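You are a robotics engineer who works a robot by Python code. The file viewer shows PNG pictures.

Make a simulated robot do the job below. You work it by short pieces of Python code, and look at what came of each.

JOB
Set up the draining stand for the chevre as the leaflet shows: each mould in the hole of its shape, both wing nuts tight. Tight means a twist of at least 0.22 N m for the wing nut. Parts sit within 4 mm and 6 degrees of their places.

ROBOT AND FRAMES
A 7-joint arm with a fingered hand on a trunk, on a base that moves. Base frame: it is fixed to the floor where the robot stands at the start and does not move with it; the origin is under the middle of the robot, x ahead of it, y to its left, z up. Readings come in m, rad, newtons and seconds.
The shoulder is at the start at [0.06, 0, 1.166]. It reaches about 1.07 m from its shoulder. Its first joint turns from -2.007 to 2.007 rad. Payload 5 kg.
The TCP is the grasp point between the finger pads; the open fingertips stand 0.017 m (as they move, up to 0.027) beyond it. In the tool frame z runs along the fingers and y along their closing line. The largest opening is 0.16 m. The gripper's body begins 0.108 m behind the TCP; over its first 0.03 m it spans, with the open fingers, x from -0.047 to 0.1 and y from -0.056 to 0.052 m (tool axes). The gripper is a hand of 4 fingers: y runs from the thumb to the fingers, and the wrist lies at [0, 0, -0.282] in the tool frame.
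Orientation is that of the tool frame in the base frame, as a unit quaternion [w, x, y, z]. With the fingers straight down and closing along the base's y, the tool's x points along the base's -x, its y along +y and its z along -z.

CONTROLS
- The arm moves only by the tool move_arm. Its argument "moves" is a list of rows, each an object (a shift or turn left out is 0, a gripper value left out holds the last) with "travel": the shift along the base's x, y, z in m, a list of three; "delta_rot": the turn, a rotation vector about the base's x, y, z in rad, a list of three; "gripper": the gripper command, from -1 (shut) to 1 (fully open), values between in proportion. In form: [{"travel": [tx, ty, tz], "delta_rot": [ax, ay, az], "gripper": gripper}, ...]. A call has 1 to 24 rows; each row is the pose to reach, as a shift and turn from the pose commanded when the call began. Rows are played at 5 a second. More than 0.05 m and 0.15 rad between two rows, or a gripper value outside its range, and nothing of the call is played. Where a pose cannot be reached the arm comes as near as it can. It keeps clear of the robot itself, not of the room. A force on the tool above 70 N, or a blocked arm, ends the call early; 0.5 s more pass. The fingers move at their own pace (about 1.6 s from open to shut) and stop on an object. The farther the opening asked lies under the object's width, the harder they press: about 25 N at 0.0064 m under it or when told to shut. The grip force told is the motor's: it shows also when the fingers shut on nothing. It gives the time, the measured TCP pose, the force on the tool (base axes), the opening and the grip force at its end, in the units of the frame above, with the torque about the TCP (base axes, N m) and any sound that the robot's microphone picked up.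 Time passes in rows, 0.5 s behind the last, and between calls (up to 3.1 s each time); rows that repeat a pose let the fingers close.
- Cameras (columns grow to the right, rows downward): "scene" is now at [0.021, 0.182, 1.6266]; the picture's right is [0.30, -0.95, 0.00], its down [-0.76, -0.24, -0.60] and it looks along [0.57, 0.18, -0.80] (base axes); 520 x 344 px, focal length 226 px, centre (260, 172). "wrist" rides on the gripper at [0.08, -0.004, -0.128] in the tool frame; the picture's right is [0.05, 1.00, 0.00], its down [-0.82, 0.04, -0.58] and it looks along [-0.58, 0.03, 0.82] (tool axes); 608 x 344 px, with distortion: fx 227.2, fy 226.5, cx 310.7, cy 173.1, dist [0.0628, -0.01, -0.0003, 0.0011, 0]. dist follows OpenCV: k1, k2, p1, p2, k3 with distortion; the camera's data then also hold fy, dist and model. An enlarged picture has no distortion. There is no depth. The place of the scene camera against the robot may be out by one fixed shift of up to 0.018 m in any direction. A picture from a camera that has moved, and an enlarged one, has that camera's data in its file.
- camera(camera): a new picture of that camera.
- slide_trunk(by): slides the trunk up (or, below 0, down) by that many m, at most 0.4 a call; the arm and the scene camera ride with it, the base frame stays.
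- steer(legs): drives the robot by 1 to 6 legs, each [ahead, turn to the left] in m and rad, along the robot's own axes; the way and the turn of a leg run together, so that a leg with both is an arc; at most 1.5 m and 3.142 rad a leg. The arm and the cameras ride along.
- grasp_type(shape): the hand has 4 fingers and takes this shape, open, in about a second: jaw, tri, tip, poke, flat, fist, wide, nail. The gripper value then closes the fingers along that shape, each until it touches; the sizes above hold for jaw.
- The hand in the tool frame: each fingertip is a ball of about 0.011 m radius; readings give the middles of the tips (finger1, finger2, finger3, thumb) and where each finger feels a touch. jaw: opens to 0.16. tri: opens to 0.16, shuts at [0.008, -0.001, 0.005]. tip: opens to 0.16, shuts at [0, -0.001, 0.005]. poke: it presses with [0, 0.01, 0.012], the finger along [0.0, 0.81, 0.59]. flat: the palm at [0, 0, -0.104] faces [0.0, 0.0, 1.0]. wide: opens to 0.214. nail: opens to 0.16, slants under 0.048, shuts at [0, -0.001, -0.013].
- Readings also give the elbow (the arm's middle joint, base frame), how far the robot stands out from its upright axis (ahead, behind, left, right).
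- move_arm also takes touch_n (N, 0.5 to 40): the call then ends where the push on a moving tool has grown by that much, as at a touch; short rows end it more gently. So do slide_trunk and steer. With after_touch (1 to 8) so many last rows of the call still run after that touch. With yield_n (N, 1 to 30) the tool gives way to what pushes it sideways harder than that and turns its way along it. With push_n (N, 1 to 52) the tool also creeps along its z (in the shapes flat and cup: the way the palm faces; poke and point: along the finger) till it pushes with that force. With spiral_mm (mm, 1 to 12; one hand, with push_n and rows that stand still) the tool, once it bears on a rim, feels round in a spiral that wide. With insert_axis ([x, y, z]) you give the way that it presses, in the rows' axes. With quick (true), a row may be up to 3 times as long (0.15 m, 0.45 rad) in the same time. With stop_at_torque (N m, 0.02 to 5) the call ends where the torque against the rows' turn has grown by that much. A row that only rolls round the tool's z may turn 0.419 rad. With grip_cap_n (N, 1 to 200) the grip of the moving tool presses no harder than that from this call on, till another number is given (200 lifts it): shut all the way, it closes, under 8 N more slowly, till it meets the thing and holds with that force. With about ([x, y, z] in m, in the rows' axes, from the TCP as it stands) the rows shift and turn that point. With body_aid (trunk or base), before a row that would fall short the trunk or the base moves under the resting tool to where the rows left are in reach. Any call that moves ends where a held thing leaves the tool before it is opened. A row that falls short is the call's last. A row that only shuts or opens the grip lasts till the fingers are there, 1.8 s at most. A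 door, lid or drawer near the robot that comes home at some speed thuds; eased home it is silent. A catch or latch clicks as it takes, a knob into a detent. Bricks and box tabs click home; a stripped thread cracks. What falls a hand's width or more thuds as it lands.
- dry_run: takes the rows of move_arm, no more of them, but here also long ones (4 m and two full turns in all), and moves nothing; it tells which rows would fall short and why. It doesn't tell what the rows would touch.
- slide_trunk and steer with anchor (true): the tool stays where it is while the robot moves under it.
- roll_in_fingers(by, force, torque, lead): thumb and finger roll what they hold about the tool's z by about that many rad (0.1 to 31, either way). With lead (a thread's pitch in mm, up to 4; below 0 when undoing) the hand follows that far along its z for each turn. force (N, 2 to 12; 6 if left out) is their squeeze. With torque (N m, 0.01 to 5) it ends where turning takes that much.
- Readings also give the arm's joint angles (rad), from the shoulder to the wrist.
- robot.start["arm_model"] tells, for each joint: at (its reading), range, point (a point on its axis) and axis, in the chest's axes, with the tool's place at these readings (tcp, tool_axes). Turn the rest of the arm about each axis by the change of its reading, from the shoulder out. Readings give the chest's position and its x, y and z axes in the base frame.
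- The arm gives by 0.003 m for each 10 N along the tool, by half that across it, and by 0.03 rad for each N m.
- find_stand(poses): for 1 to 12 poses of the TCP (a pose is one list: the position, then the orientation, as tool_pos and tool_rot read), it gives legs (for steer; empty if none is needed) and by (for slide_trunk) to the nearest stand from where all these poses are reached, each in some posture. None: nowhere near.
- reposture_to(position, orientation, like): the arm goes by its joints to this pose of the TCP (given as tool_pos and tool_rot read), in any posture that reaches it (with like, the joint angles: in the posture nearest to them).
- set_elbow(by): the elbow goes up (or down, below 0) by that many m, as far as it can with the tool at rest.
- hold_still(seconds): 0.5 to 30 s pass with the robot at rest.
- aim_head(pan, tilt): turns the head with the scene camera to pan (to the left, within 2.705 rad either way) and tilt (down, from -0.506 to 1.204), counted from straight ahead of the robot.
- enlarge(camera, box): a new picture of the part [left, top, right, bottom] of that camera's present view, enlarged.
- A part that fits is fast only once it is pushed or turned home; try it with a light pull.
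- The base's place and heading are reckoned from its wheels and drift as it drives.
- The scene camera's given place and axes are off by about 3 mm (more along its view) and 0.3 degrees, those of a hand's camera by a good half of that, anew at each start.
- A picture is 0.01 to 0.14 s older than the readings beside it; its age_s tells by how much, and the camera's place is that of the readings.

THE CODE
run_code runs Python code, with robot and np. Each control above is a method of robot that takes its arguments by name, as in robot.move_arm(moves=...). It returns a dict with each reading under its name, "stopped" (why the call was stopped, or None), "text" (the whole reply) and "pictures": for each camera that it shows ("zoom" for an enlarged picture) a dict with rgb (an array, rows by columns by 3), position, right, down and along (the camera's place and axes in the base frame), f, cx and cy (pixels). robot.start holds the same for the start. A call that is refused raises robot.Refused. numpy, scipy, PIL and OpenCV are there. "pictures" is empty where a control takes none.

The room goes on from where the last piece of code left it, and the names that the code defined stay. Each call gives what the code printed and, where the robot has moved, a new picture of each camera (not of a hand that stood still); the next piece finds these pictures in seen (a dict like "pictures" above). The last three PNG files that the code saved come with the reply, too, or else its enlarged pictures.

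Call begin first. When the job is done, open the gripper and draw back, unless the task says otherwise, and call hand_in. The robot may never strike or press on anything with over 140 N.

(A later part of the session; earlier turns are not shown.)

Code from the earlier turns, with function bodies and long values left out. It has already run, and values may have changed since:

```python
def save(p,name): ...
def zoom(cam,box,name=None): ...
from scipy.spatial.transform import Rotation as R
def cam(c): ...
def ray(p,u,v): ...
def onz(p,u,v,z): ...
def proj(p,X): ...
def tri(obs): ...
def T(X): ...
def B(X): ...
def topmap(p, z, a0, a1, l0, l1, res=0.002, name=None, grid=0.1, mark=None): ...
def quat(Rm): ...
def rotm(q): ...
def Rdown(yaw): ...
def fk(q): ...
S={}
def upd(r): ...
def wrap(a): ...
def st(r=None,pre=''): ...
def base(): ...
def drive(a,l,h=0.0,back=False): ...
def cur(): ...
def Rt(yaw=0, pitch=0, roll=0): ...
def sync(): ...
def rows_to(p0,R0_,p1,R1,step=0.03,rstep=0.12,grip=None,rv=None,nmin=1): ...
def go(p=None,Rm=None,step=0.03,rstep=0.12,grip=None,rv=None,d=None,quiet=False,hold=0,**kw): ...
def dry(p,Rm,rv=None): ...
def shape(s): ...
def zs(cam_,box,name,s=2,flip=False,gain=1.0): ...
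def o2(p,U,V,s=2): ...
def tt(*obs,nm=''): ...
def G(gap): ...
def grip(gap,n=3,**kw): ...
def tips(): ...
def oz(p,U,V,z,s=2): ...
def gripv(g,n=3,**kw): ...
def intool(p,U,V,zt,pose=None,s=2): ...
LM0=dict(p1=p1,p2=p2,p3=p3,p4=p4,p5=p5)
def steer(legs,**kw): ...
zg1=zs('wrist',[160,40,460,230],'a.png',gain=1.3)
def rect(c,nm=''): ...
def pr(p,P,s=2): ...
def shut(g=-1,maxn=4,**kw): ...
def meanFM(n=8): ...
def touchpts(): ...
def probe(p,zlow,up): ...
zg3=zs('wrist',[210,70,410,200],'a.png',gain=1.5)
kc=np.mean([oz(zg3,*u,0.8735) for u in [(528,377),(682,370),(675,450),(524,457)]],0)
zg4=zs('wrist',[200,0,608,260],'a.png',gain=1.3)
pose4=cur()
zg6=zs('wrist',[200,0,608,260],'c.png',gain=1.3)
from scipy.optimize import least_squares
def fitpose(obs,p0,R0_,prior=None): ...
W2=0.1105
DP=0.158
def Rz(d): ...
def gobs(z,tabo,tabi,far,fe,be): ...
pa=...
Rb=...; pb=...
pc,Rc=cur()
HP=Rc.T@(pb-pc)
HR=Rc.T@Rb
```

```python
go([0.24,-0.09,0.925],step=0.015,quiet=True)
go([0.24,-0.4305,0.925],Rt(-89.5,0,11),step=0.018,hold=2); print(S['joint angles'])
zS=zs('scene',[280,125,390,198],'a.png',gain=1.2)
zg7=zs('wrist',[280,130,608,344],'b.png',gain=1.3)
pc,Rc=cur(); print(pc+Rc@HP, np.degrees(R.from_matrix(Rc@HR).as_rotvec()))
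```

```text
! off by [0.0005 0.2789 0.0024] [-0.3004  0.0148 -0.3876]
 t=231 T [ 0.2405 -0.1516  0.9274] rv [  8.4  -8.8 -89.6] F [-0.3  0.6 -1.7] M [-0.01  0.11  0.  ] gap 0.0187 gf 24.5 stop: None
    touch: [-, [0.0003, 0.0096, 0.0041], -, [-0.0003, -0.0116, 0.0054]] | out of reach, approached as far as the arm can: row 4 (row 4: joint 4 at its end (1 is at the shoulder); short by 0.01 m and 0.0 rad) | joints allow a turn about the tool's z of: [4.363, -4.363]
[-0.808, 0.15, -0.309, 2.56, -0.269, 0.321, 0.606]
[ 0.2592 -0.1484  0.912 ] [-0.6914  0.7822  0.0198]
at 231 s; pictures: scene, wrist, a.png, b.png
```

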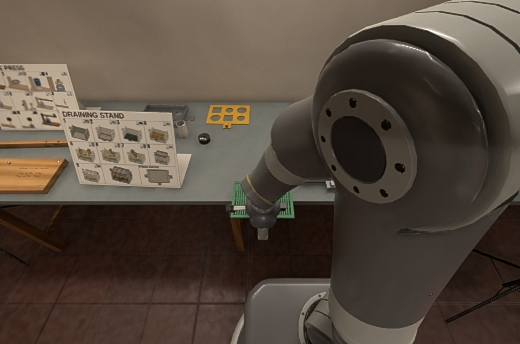

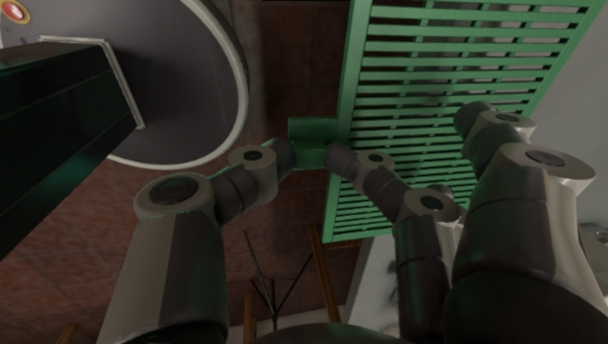

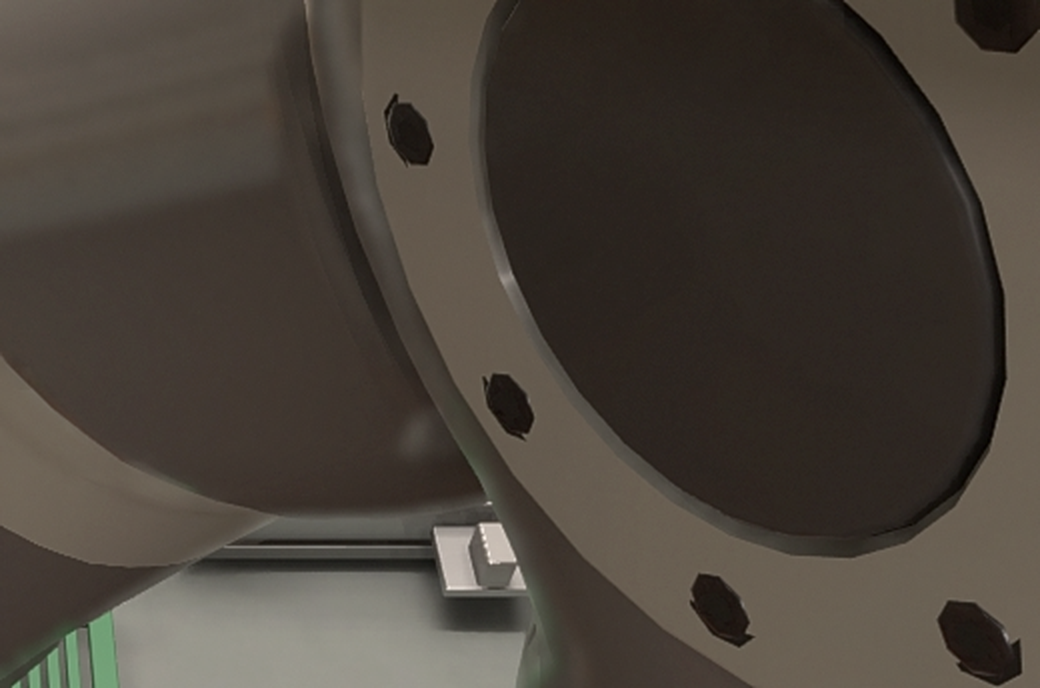

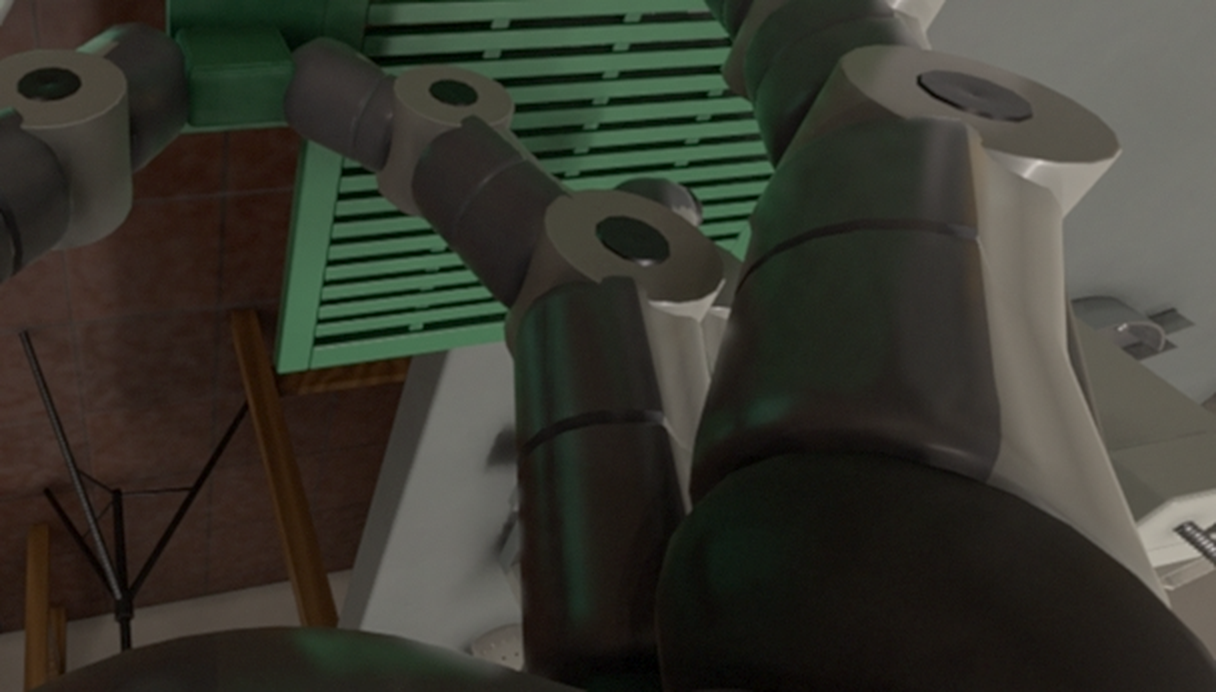

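```python
steer([[-0.10,0.0]])
go([0.24,-0.16,0.925],Rt(-89.5,0,11),step=0.018,quiet=True)
go([0.24,-0.4305,0.925],Rt(-89.5,0,11),step=0.018,hold=2); print(S['joint angles'])
s_=cam('scene'); print(proj(s_,B(np.array([LM0['p1'],LM0['p2']]))))
zS=zs('scene',[270,105,380,178],'a.png',gain=1.2)
zg7=zs('wrist',[280,130,608,344],'b.png',gain=1.3)
pc,Rc=cur(); print(pc+Rc@HP, np.degrees(R.from_matrix(Rc@HR).as_rotvec()))
```

```text
t=232 T [ 0.1424 -0.1529  0.9266] rv [  8.4  -8.8 -89.4] F [ 0.3  0.7 -2. ] M [0.01 0.16 0.  ] gap 0.0188 gf 24.8 stop: None
    touch: [-, [-0.001, 0.0093, 0.0044], -, [0.0002, -0.0121, 0.0049]]
base (array([-0.2312, -0.2963]), 0.009999999999999787)
 t=238 T [ 0.2401 -0.4294  0.9237] rv [  8.7  -8.4 -89.6] F [-0.3  0.1 -1. ] M [0.02 0.17 0.  ] gap 0.0188 gf 25.0 stop: None
    mean force: [0.25, -0.48, -1.34] | touch: [-, [0.0005, 0.0103, 0.0042], -, [-0.0003, -0.0117, 0.0049]] | joints allow a turn about the tool's z of: [4.887, -3.316]
[0.351, 0.298, -0.017, 2.327, 0.127, 0.398, -0.672]
[[300.9341 144.2938]
 [296.4926 117.2622]]
[ 0.2589 -0.4261  0.9083] [-0.2313  0.8788  0.0676]
at 237 s; pictures: scene, wrist, a.png, b.png
```

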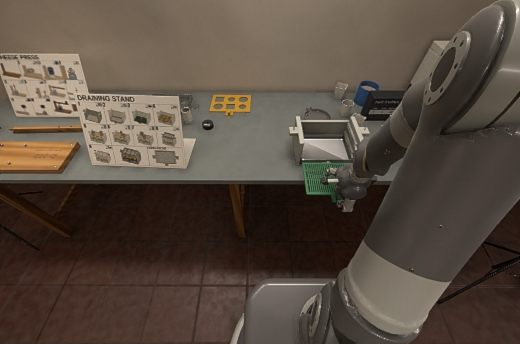

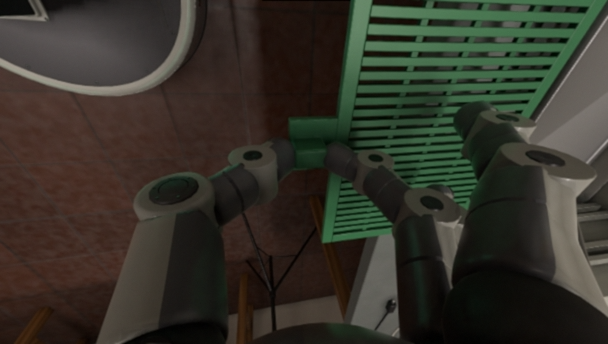

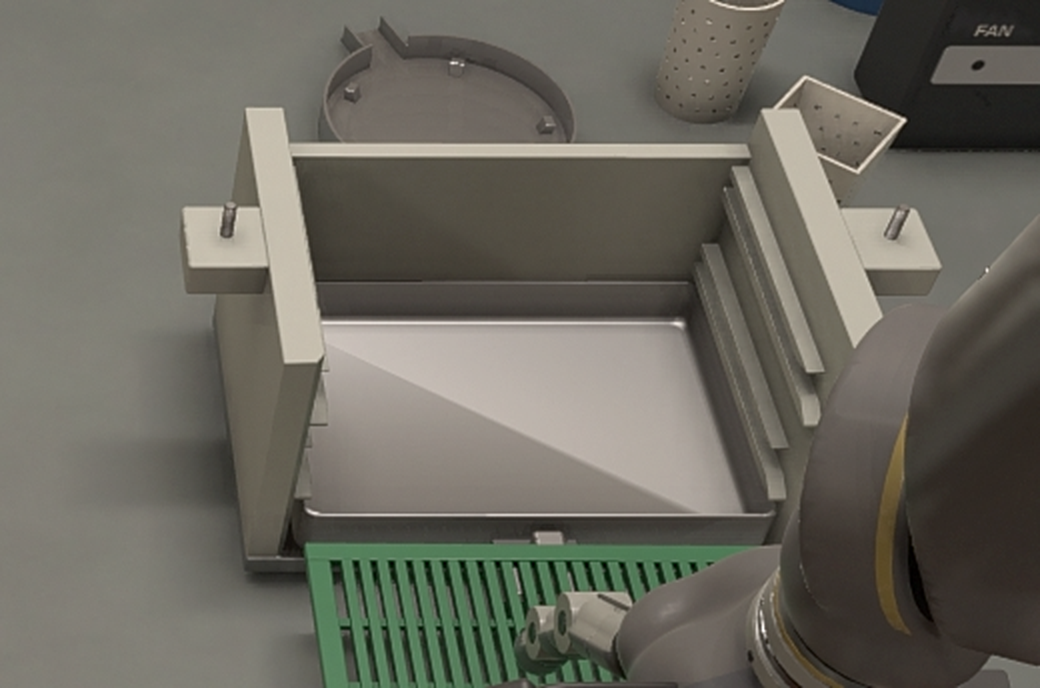

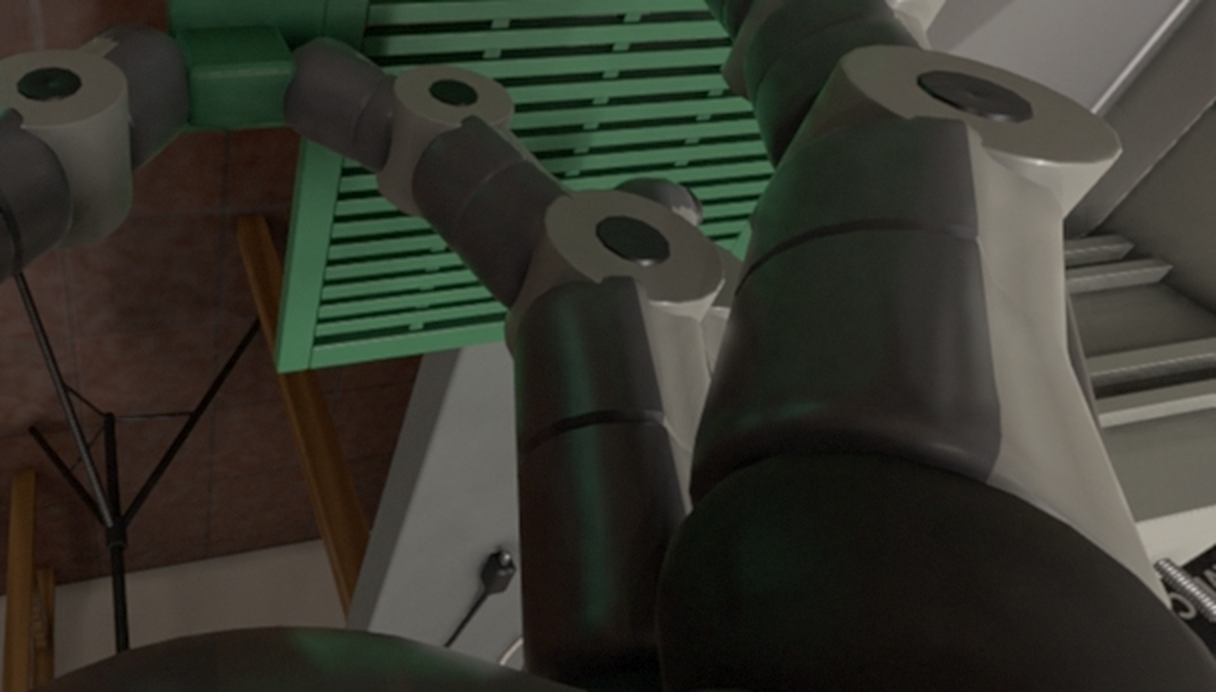

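```python
for k,u in [('p1',(284,363)),('p2',(247,109)),('p3',(282,109)),('p5',(227,233))]:
    print(k,oz(zS,*u,LM0[k][2])-LM0[k])
print('R back inner',oz(zS,762,110,0.9915),'R stud',oz(zS,891,235,0.9915))
print('r1 tips',[oz(zS,*u,0.9015) for u in [(295,498),(311,498),(769,499),(786,499)]])
print('u1',[oz(zS,*u,0.918) for u in [(771,448),(789,448)]])
for z in (0.902,0.906,0.910): print(z,[oz(zS,*u,z) for u in [(307,544),(750,546),(322,686)]])
print('pred',pc+Rc@HP+Rc@HR@np.array([0.157,0.11,0]),pc+Rc@HP+Rc@HR@np.array([0.157,-0.11,0]))
```

```text
p1 [0.0046 0.0036 0.    ]
p2 [0.0051 0.0018 0.    ]
p3 [0.0053 0.0025 0.    ]
p5 [0.0061 0.003  0.    ]
R back inner [ 0.62   -0.5388  0.9915] R stud [ 0.5316 -0.5753  0.9915]
r1 tips [array([ 0.452 , -0.3132,  0.9015]), array([ 0.4521, -0.3205,  0.9015]), array([ 0.4534, -0.5303,  0.9015]), array([ 0.4535, -0.5381,  0.9015])]
u1 [array([ 0.4698, -0.53  ,  0.918 ]), array([ 0.4699, -0.5382,  0.918 ])]
0.902 [array([ 0.4237, -0.3156,  0.902 ]), array([ 0.4244, -0.5146,  0.902 ]), array([ 0.3437, -0.3134,  0.902 ])]
0.906 [array([ 0.4203, -0.3146,  0.906 ]), array([ 0.4209, -0.5126,  0.906 ]), array([ 0.3407, -0.3124,  0.906 ])]
0.91 [array([ 0.4168, -0.3136,  0.91  ]), array([ 0.4174, -0.5105,  0.91  ]), array([ 0.3377, -0.3115,  0.91  ])]
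pred [ 0.4157 -0.3159  0.9055] [ 0.416  -0.5359  0.9064]
at 237 s; pictures: none, as the robot has not moved
```

```python
go([0.258,-0.4310,0.9295],step=0.004,touch_n=3,hold=2)
go([0.283,-0.4310,0.9295],step=0.002,touch_n=2.5,hold=3)
zS=zs('scene',[285,125,372,182],'a.png',gain=1.2)
zg7=zs('wrist',[200,0,608,260],'b.png',gain=1.3)
```

```text
t=239 T [ 0.2564 -0.4304  0.9301] rv [  8.6  -8.5 -89.6] F [ 0.2  0.7 -2.3] M [-0.03  0.14 -0.01] gap 0.0188 gf 25.0 stop: None
    mean force: [0.06, 0.36, -1.45] | touch: [-, [0.0, 0.0103, 0.0041], -, [0.0007, -0.0123, 0.0053]] | joints allow a turn about the tool's z of: [4.887, -3.316]
 t=242 T [ 0.2812 -0.4308  0.9292] rv [  8.6  -8.5 -89.6] F [ 0.2  0.1 -2.4] M [-0.01  0.12 -0.01] gap 0.0188 gf 25.1 stop: None
    mean force: [-0.08, 0.02, -1.43] | touch: [-, [-0.0001, 0.0093, 0.0043], -, [-0.0003, -0.0123, 0.0055]] | joints allow a turn about the tool's z of: [4.887, -3.316]
at 242 s; pictures: scene, wrist, a.png, b.png
```

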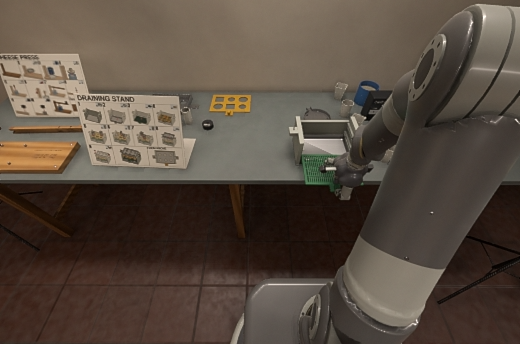

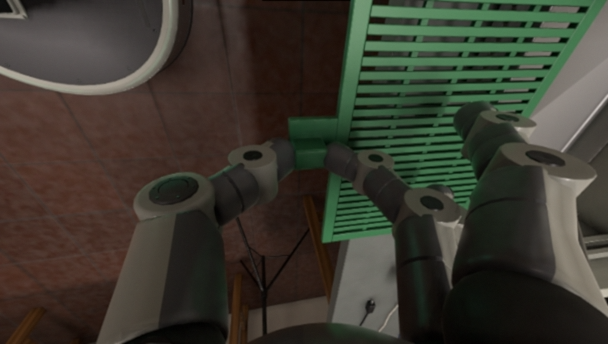

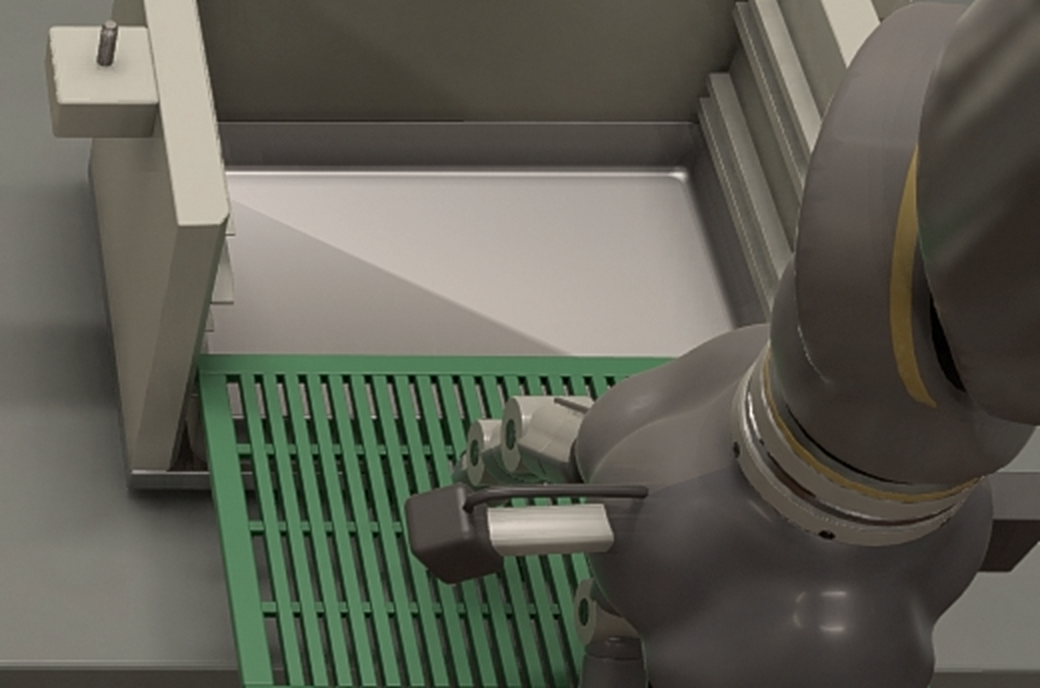

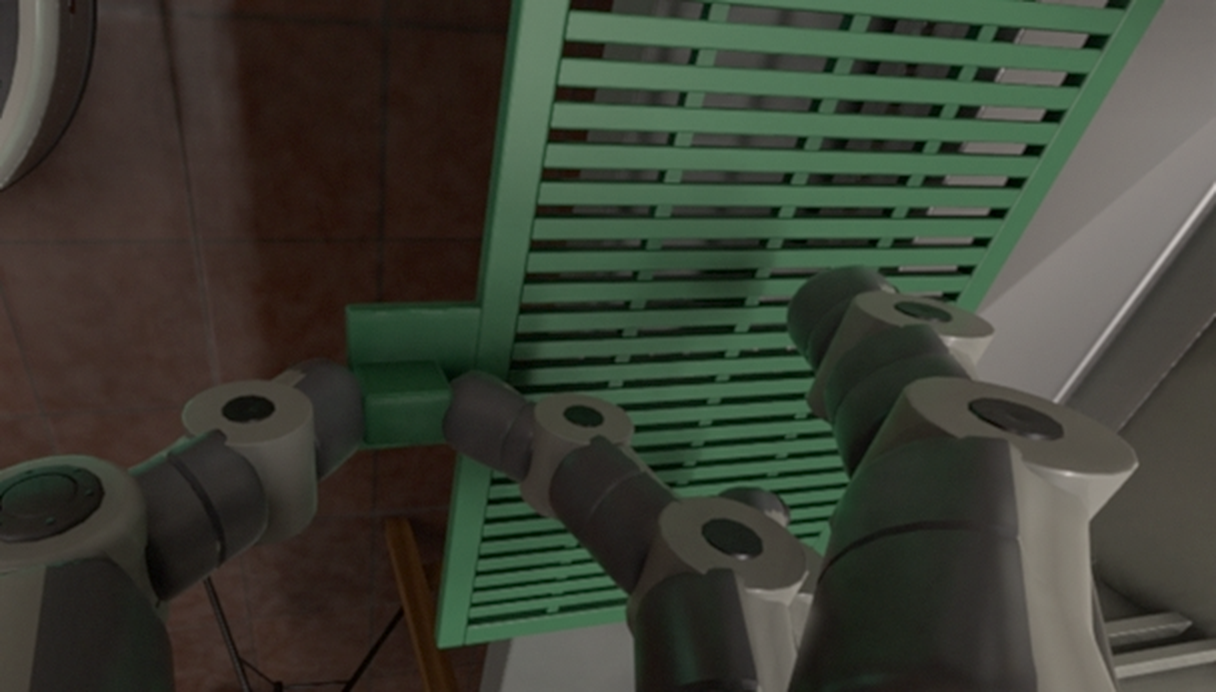

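```python
import re
def mf():
    m=re.search(r'mean force: (\[.*?\])',S['text']); return T(eval(m.group(1))) if m else None
def FM(n=3,sec=0.5):
    F=[];M=[]
    for i in range(n):
        r=upd(robot.hold_still(seconds=sec)); F.append(mf());M.append(T(r['moment']))
    return np.mean(F,0),np.mean(M,0)
go([0.286,-0.4310,0.9295],step=0.002,touch_n=2.5,hold=1,quiet=True)
for i in range(6):
    F,M=FM(); print(cur()[0],F,M)
    if M[1]<0.08: break
    go(d=[0,0,-0.0012],quiet=True)
```

```text
[ 0.286  -0.4297  0.9294] [-0.011  -0.0678 -1.25  ] [-0.0109  0.153   0.0033]
[ 0.2844 -0.4303  0.9292] [ 0.0421  0.005  -1.4733] [-0.0093  0.1389 -0.0167]
[ 0.286  -0.4309  0.9272] [-0.0188 -0.0616 -1.5667] [-0.005   0.1228  0.0333]
[ 0.2854 -0.4309  0.9248] [ 0.0205  0.1282 -1.1567] [-0.0025  0.0614  0.01  ]
at 251 s; pictures: scene, wrist
```

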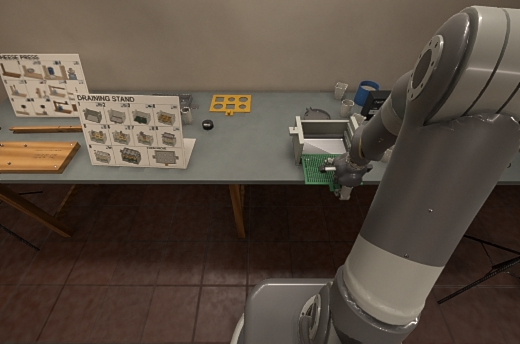

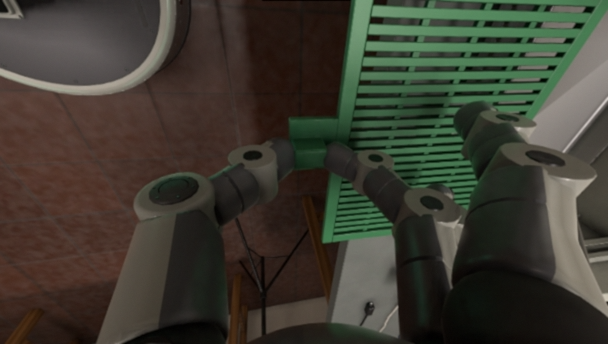

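```python
go([0.31,-0.4310,0.926],step=0.002,touch_n=3,hold=3)
if not S['stopped']:
    go([0.36,-0.4306,0.926],step=0.004,touch_n=3,hold=3)
zS=zs('scene',[285,115,372,172],'a.png',gain=1.2)
```

```text
t=254 T [ 0.3089 -0.4311  0.9262] rv [  8.7  -8.7 -89.4] F [-0.3 -0.1 -1.4] M [-0.02  0.07 -0.03] gap 0.0185 gf 24.7 stop: None
    mean force: [-0.1, -0.3, -1.35] | touch: [-, [-0.0001, 0.0093, 0.0039], -, [0.0007, -0.0116, 0.0053]] | joints allow a turn about the tool's z of: [4.887, -3.316]
 t=258 T [ 0.3596 -0.4296  0.9248] rv [  8.8  -8.7 -89.4] F [-0.   0.4 -1.5] M [ 0.01  0.12 -0.02] gap 0.0184 gf 25.1 stop: None
    mean force: [0.26, -0.07, -0.83] | touch: [-, [0.0001, 0.01, 0.0043], -, [-0.0003, -0.0126, 0.0055]] | joints allow a turn about the tool's z of: [4.712, -3.142]
at 258 s; pictures: scene, wrist, a.png
```

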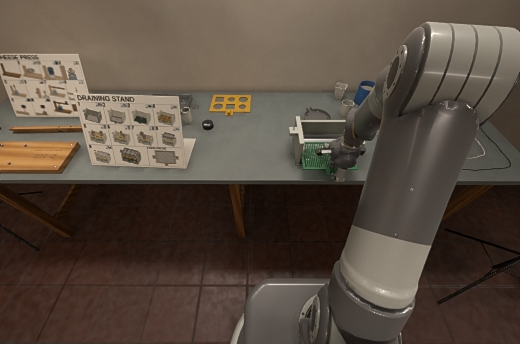

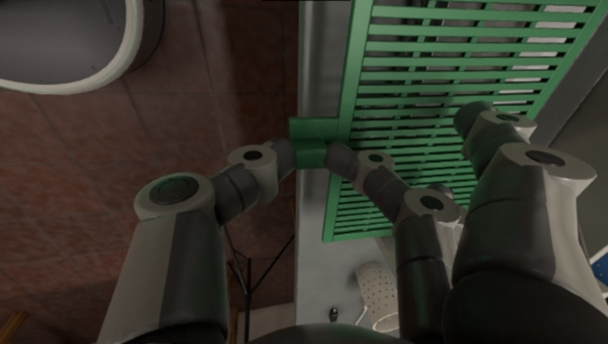

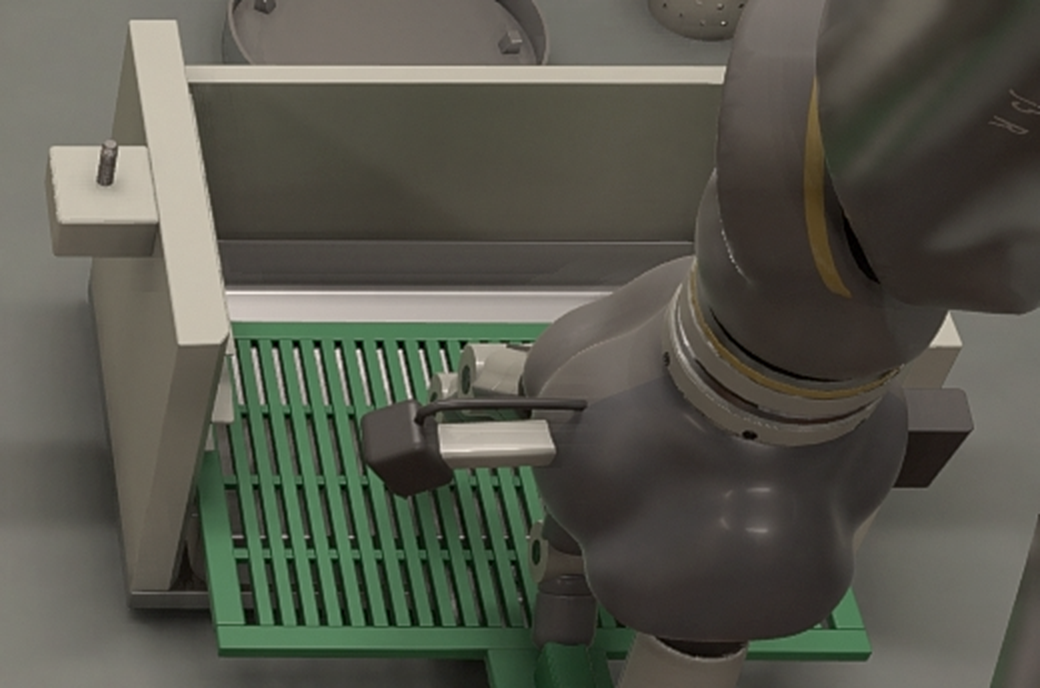

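```python
go([0.415,-0.4302,0.926],step=0.004,touch_n=3.5,hold=1)
if not S['stopped']:
    go([0.438,-0.4302,0.926],step=0.0012,touch_n=3)
zS=zs('scene',[285,110,372,167],'a.png',gain=1.2)
```

```text
t=261 T [ 0.414  -0.4286  0.9257] rv [  8.7  -8.7 -89.4] F [ 0.7 -0.8  0.7] M [0.02 0.11 0.  ] gap 0.0184 gf 25.4 stop: None
    touch: [-, [-0.0001, 0.0097, 0.0043], -, [-0.0003, -0.0121, 0.0046]] | joints allow a turn about the tool's z of: [4.712, -3.142]
 t=264 T [ 0.4249 -0.429   0.9262] rv [  8.7  -8.7 -89.4] F [-0.6 -0.4  0.5] M [0.01 0.14 0.03] gap 0.0184 gf 25.1 stop: stopped in row 12: the force on the tool changed by as much as was asked; the commanded pose now lies on the row's line, as far along as the tool got
    touch: [-, [0.0007, 0.0102, 0.0038], -, [0.0002, -0.0124, 0.0047]] | joints allow a turn about the tool's z of: [4.538, -3.142] | stopped in row 12: the force on the tool changed by as much as was asked; the commanded pose now lies on the row's line, as far along as the tool got
at 264 s; pictures: scene, wrist, a.png
```

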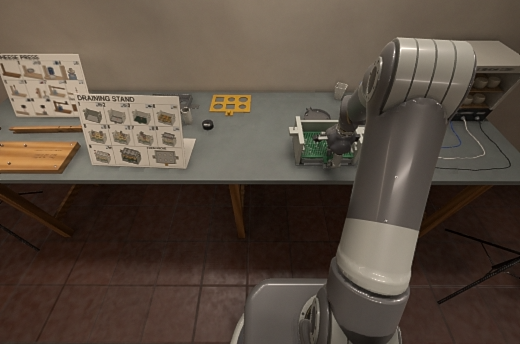

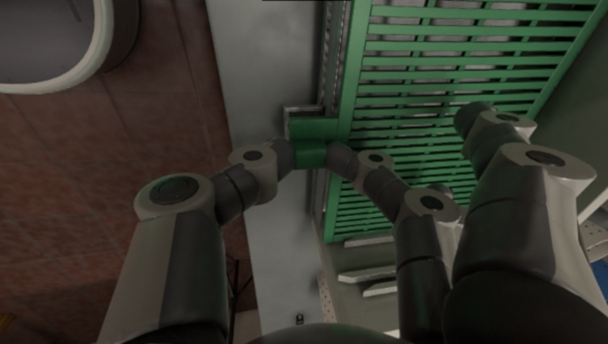

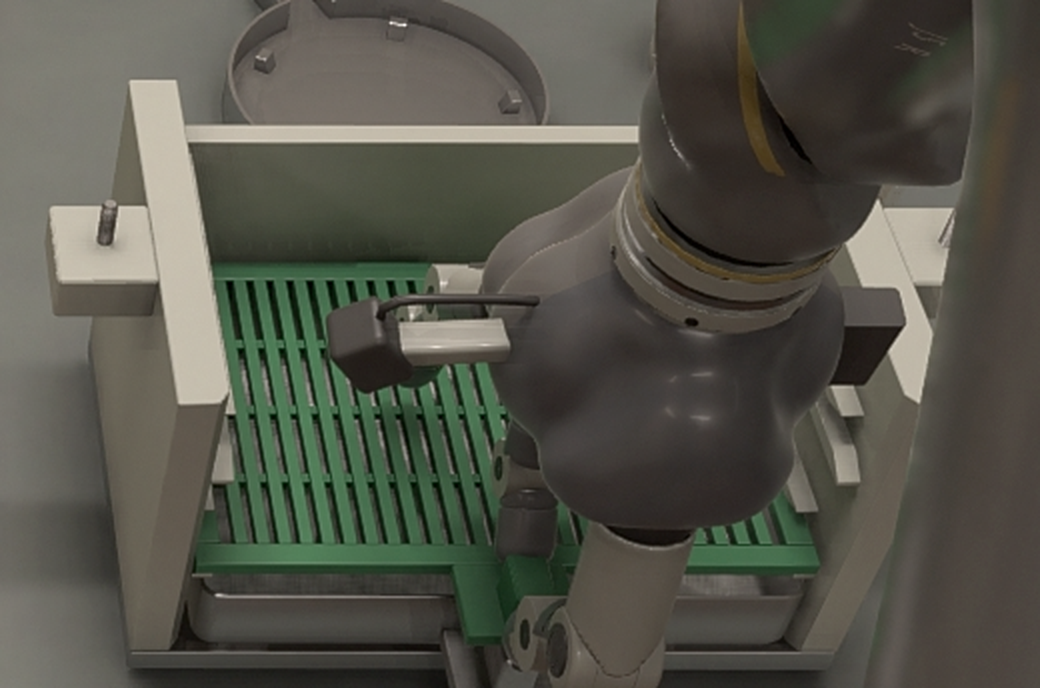

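```python
grip(0.032,n=2)
go(d=[0,0,0.05],step=0.01,touch_n=3)
go([0.42,-0.43,1.06],Rt(-89.5,0,0))
grip(0.16,n=1)
go([0.47,-0.427,1.12],Rt(0),hold=1)
z8=zs('wrist',[110,20,510,266],'a.png',gain=1.2)
```

```text
t=265 T [ 0.425  -0.4291  0.9261] rv [  8.7  -8.7 -89.4] F [ 0.7 -0.1  0.5] M [-0.02  0.01  0.02] gap 0.0325 gf 0.0 stop: None
    mean force: [-0.38, -0.13, 0.31] | joints allow a turn about the tool's z of: [4.538, -3.142]
   tips [[0.0303, 0.124, -0.0151], [0.0002, 0.0265, 0.0058], [-0.0298, 0.1241, -0.0141], [-0.0001, -0.0285, 0.0039]]
 t=268 T [ 0.4245 -0.4295  0.9773] rv [  8.7  -8.7 -89.4] F [ 1.1 -0.2  0. ] M [ 0.01 -0.01 -0.01] gap 0.0325 gf 0.1 stop: None
    joints allow a turn about the tool's z of: [5.236, -2.967]
 t=269 T [ 0.4203 -0.4315  1.0597] rv [  0.4  -0.1 -89.4] F [ 0.2 -0.2 -0.4] M [0.01 0.   0.  ] gap 0.0325 gf 0.1 stop: None
    joints allow a turn about the tool's z of: [5.236, -2.618]
 t=270 T [ 0.4206 -0.4316  1.0596] rv [  0.1  -0.  -89.4] F [ 0.1 -1.2 -1. ] M [0.01 0.01 0.  ] gap 0.158 gf 0.2 stop: None
    mean force: [0.13, -0.18, -0.06] | joints allow a turn about the tool's z of: [5.236, -2.618]
   tips [[0.0303, 0.1251, -0.0154], [-0.0004, 0.0907, 0.0059], [-0.0302, 0.1249, -0.0157], [0.0001, -0.0904, 0.0054]]
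 t=273 T [ 0.4703 -0.427   1.1188] rv [0.  0.1 0.3] F [0.  0.  0.2] M [ 0.01 -0.02 -0.01] gap 0.1588 gf 0.0 stop: None
    joints allow a turn about the tool's z of: [6.283, -0.873]
at 273 s; pictures: scene, wrist, a.png
```

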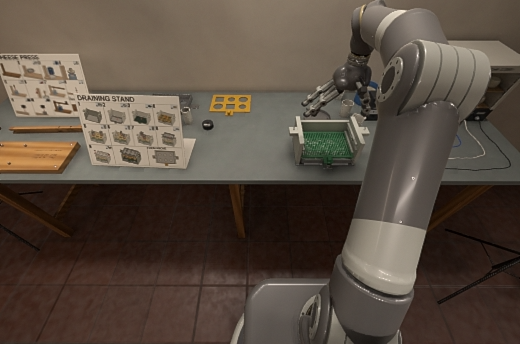

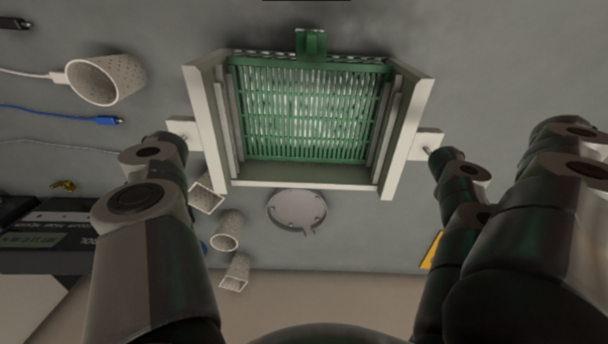

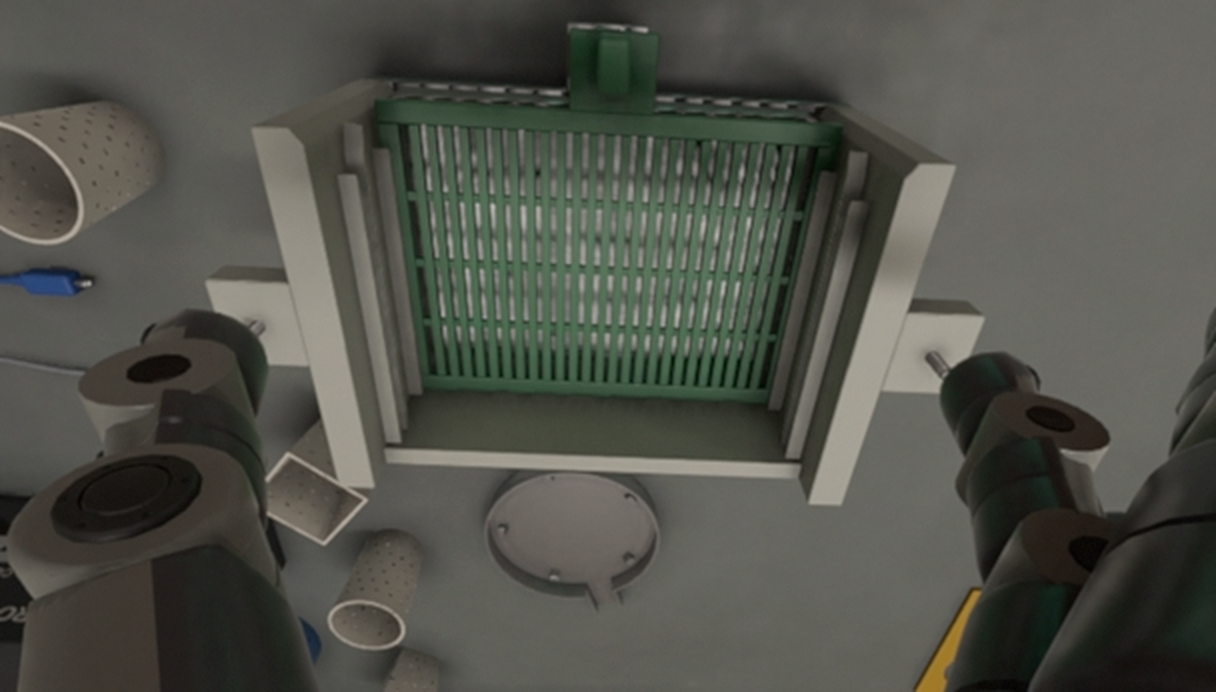

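```python
print([oz(z8,*u,0.9915) for u in [(953,165),(843,505),(808,504),(252,126),(375,487)]])
go([0.42,-0.02,1.04],Rt(-90))
steer([[0.36,0.0]])
go([0.83,0.03,1.0],Rt(-90),hold=1); print(S['joint angles'])
zy1=zs('wrist',[200,0,608,230],'a.png',gain=1.2)
zS=zs('scene',[110,120,260,219],'b.png',gain=1.2)
```

```text
[array([ 0.4417, -0.3001,  0.9915]), array([ 0.6123, -0.2966,  0.9915]), array([ 0.6126, -0.3152,  0.9915]), array([ 0.4428, -0.5588,  0.9915]), array([ 0.6133, -0.5405,  0.9915])]
 t=277 T [ 0.4236 -0.0201  1.0387] rv [ -0.1   0.  -89.7] F [-0.1 -0.2 -0.1] M [ 0.05 -0.02  0.04] gap 0.1588 gf 0.1 stop: None
    joints allow a turn about the tool's z of: [4.363, -3.316]
 t=279 T [ 0.7816 -0.0158  1.0391] rv [ -0.1   0.  -89.6] F [-0.  -0.2  0.6] M [-0.01 -0.01 -0.01] gap 0.1588 gf 0.1 stop: None
base (array([ 0.1289, -0.2942]), 0.006000000000000227)
 t=280 T [0.8274 0.0287 0.9998] rv [  0.2   0.2 -90.1] F [-0.4 -1.  -0.4] M [-0.05 -0.02  0.02] gap 0.1588 gf 0.0 stop: None
    joints allow a turn about the tool's z of: [4.189, -3.142]
[-0.471, 0.916, -0.031, 0.977, -0.4, 1.48, 0.028]
at 280 s; pictures: scene, wrist, a.png, b.png
```

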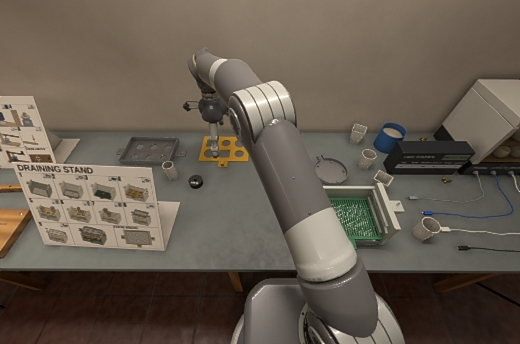

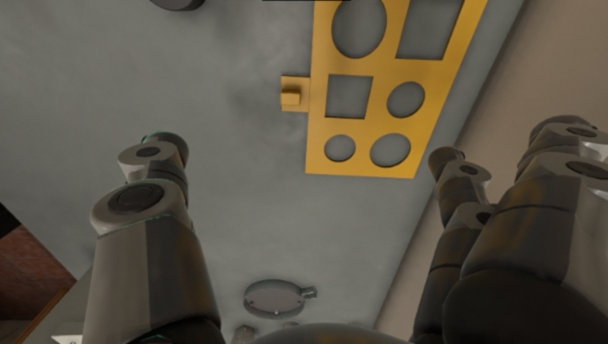

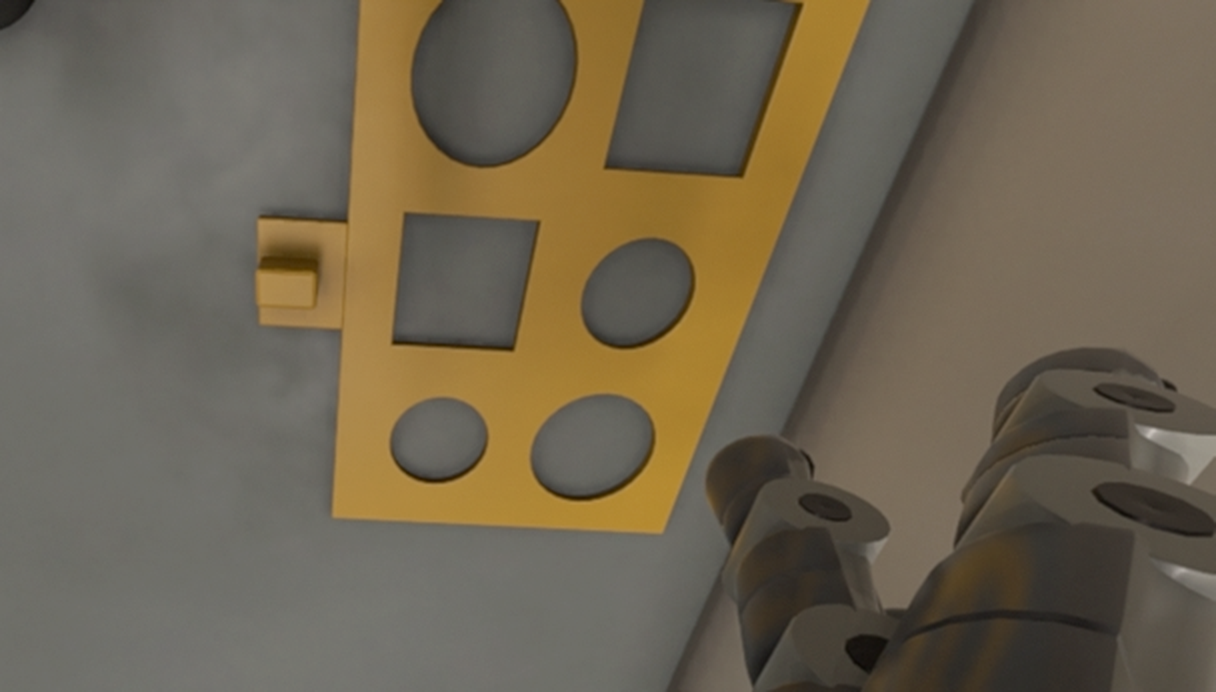

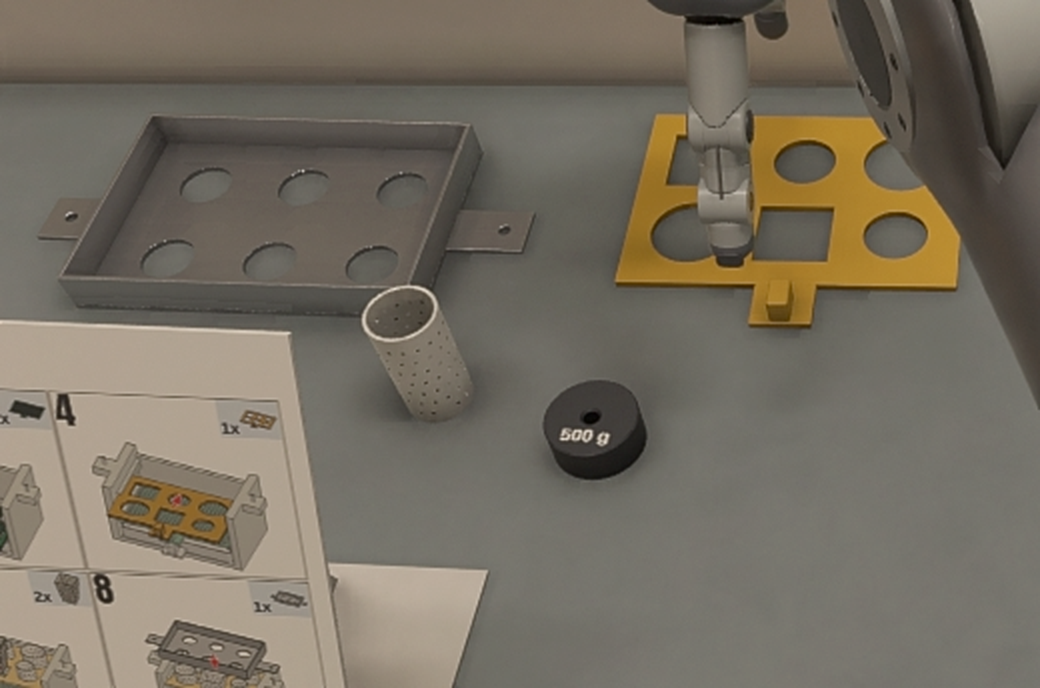

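```python
print([oz(zy1,*u,0.857) for u in [(332,518),(663,534),(360,2),(868,2),(258,218),(348,222),(342,330),(259,324)]])
print([oz(zy1,*u,0.875) for u in [(256,268),(318,271),(315,308),(256,305)]])
grip(0.029,n=2)
go([0.84,0.075,1.02],Rt(-90),hold=1)
grip(0.16,n=1)
zy2=zs('wrist',[220,10,540,230],None,gain=1.2)
topmap(zy2,0.857,0.78,1.01,-0.10,0.16,0.00025,'a.png',grid=0.01);
```

```text
[array([ 0.8247, -0.0825,  0.857 ]), array([ 0.9837, -0.0842,  0.857 ]), array([0.8269, 0.1146, 0.857 ]), array([0.9849, 0.1221, 0.857 ]), array([0.7934, 0.0496, 0.857 ]), array([0.8261, 0.0497, 0.857 ]), array([0.8256, 0.0091, 0.857 ]), array([0.7927, 0.01  , 0.857 ])]
[array([0.7943, 0.0368, 0.875 ]), array([0.8162, 0.0368, 0.875 ]), array([0.8154, 0.0235, 0.875 ]), array([0.7939, 0.0236, 0.875 ])]
 t=284 T [0.8275 0.029  0.9996] rv [  0.1   0.2 -90.2] F [0.4 0.5 0. ] M [ 0.02 -0.01  0.01] gap 0.0279 gf 0.1 stop: None
    mean force: [-0.04, 0.03, 0.01] | joints allow a turn about the tool's z of: [4.189, -3.142]
   tips [[0.0297, 0.1232, -0.013], [-0.0001, 0.024, 0.006], [-0.0297, 0.1231, -0.0129], [0.0, -0.0255, 0.0044]]
 t=285 T [0.8389 0.0747 1.0209] rv [  0.1   0.2 -90.2] F [ 0.3  0.3 -1.1] M [-0.02  0.01 -0.03] gap 0.0281 gf 0.1 stop: None
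    joints allow a turn about the tool's z of: [3.316, -3.142]
 t=286 T [0.8388 0.0751 1.0208] rv [  0.1   0.2 -90.2] F [-0.3 -0.1 -0.4] M [ 0.02 -0.02  0.04] gap 0.1599 gf 0.1 stop: None
    mean force: [-0.08, 0.07, 0.11] | joints allow a turn about the tool's z of: [3.316, -3.142]
   tips [[0.0297, 0.1232, -0.013], [0.0, 0.0898, 0.0066], [-0.0299, 0.121, -0.013], [-0.0008, -0.0918, 0.0054]]
at 286 s; pictures: scene, wrist, a.png
```

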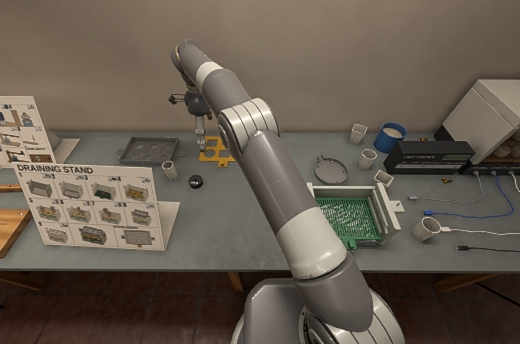

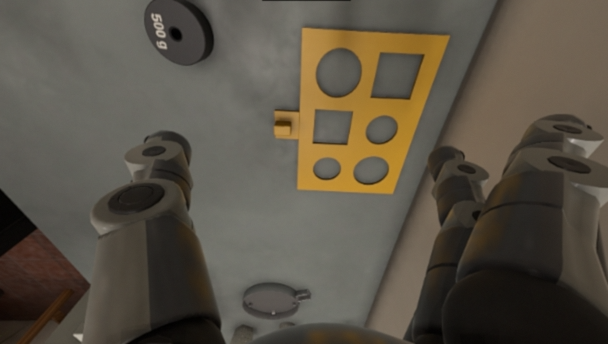

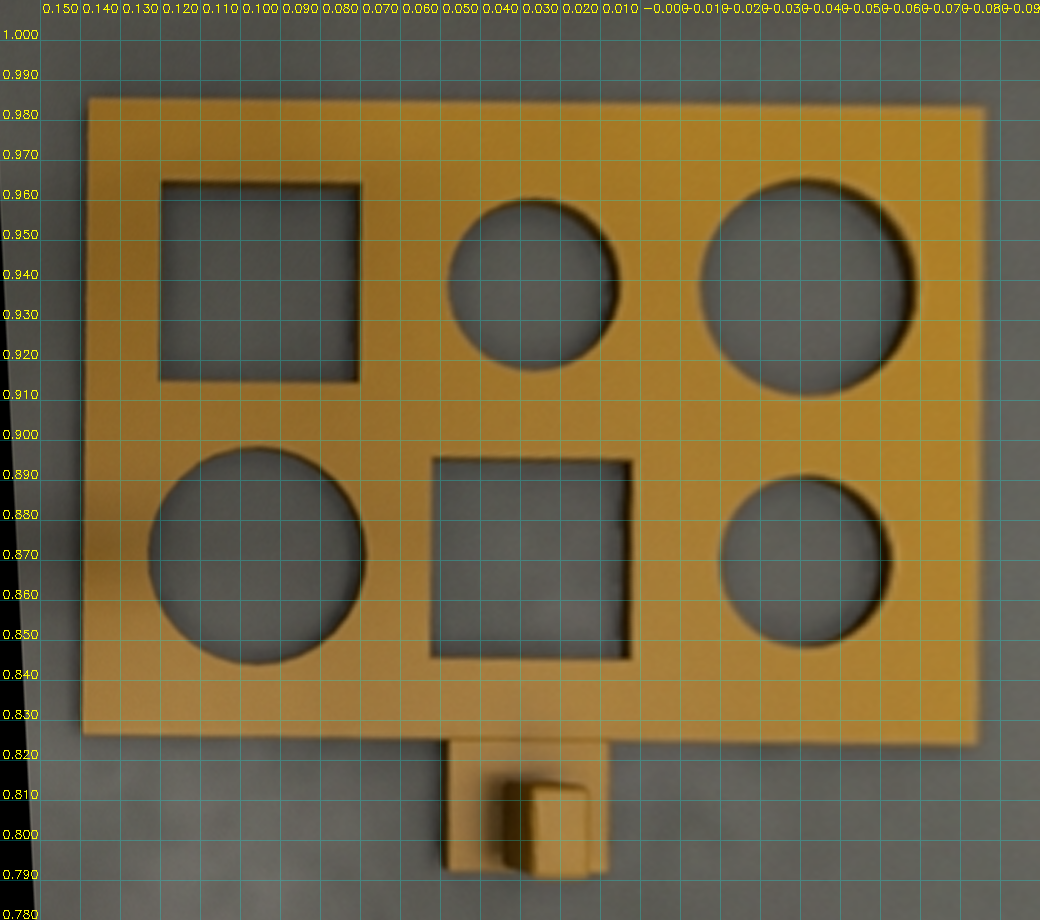

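```python
grip(0.029,n=2)
go([0.805,0.030,0.93],Rt(-90.6,0,11),step=0.02,quiet=True)
go([0.805,0.030,0.898],step=0.01,hold=2)
zy3=zs('wrist',[210,70,410,200],'a.png',gain=1.1)
print(tips())
```

```text
t=289 T [0.8388 0.0751 1.0208] rv [  0.1   0.2 -90.2] F [ 1.2 -0.4 -0.2] M [-0.02 -0.02  0.01] gap 0.0288 gf 0.1 stop: None
    mean force: [-0.01, 0.0, -0.13] | joints allow a turn about the tool's z of: [3.316, -3.142]
   tips [[0.0298, 0.1242, -0.0132], [-0.0002, 0.0238, 0.0064], [-0.0301, 0.1196, -0.0109], [0.0001, -0.0272, 0.004]]
 t=292 T [0.8031 0.0294 0.8981] rv [  8.7  -8.3 -90.3] F [-0.4 -0.  -0.2] M [-0.03 -0.   -0.01] gap 0.0288 gf 0.0 stop: None
    mean force: [0.1, -0.37, 0.0] | joints allow a turn about the tool's z of: [3.665, -3.665]
[[ 0.9231  0.0575  0.9372]
 [ 0.8289  0.029   0.8969]
 [ 0.923  -0.0017  0.9359]
 [ 0.7771  0.0298  0.8891]]
at 292 s; pictures: scene, wrist, a.png
```

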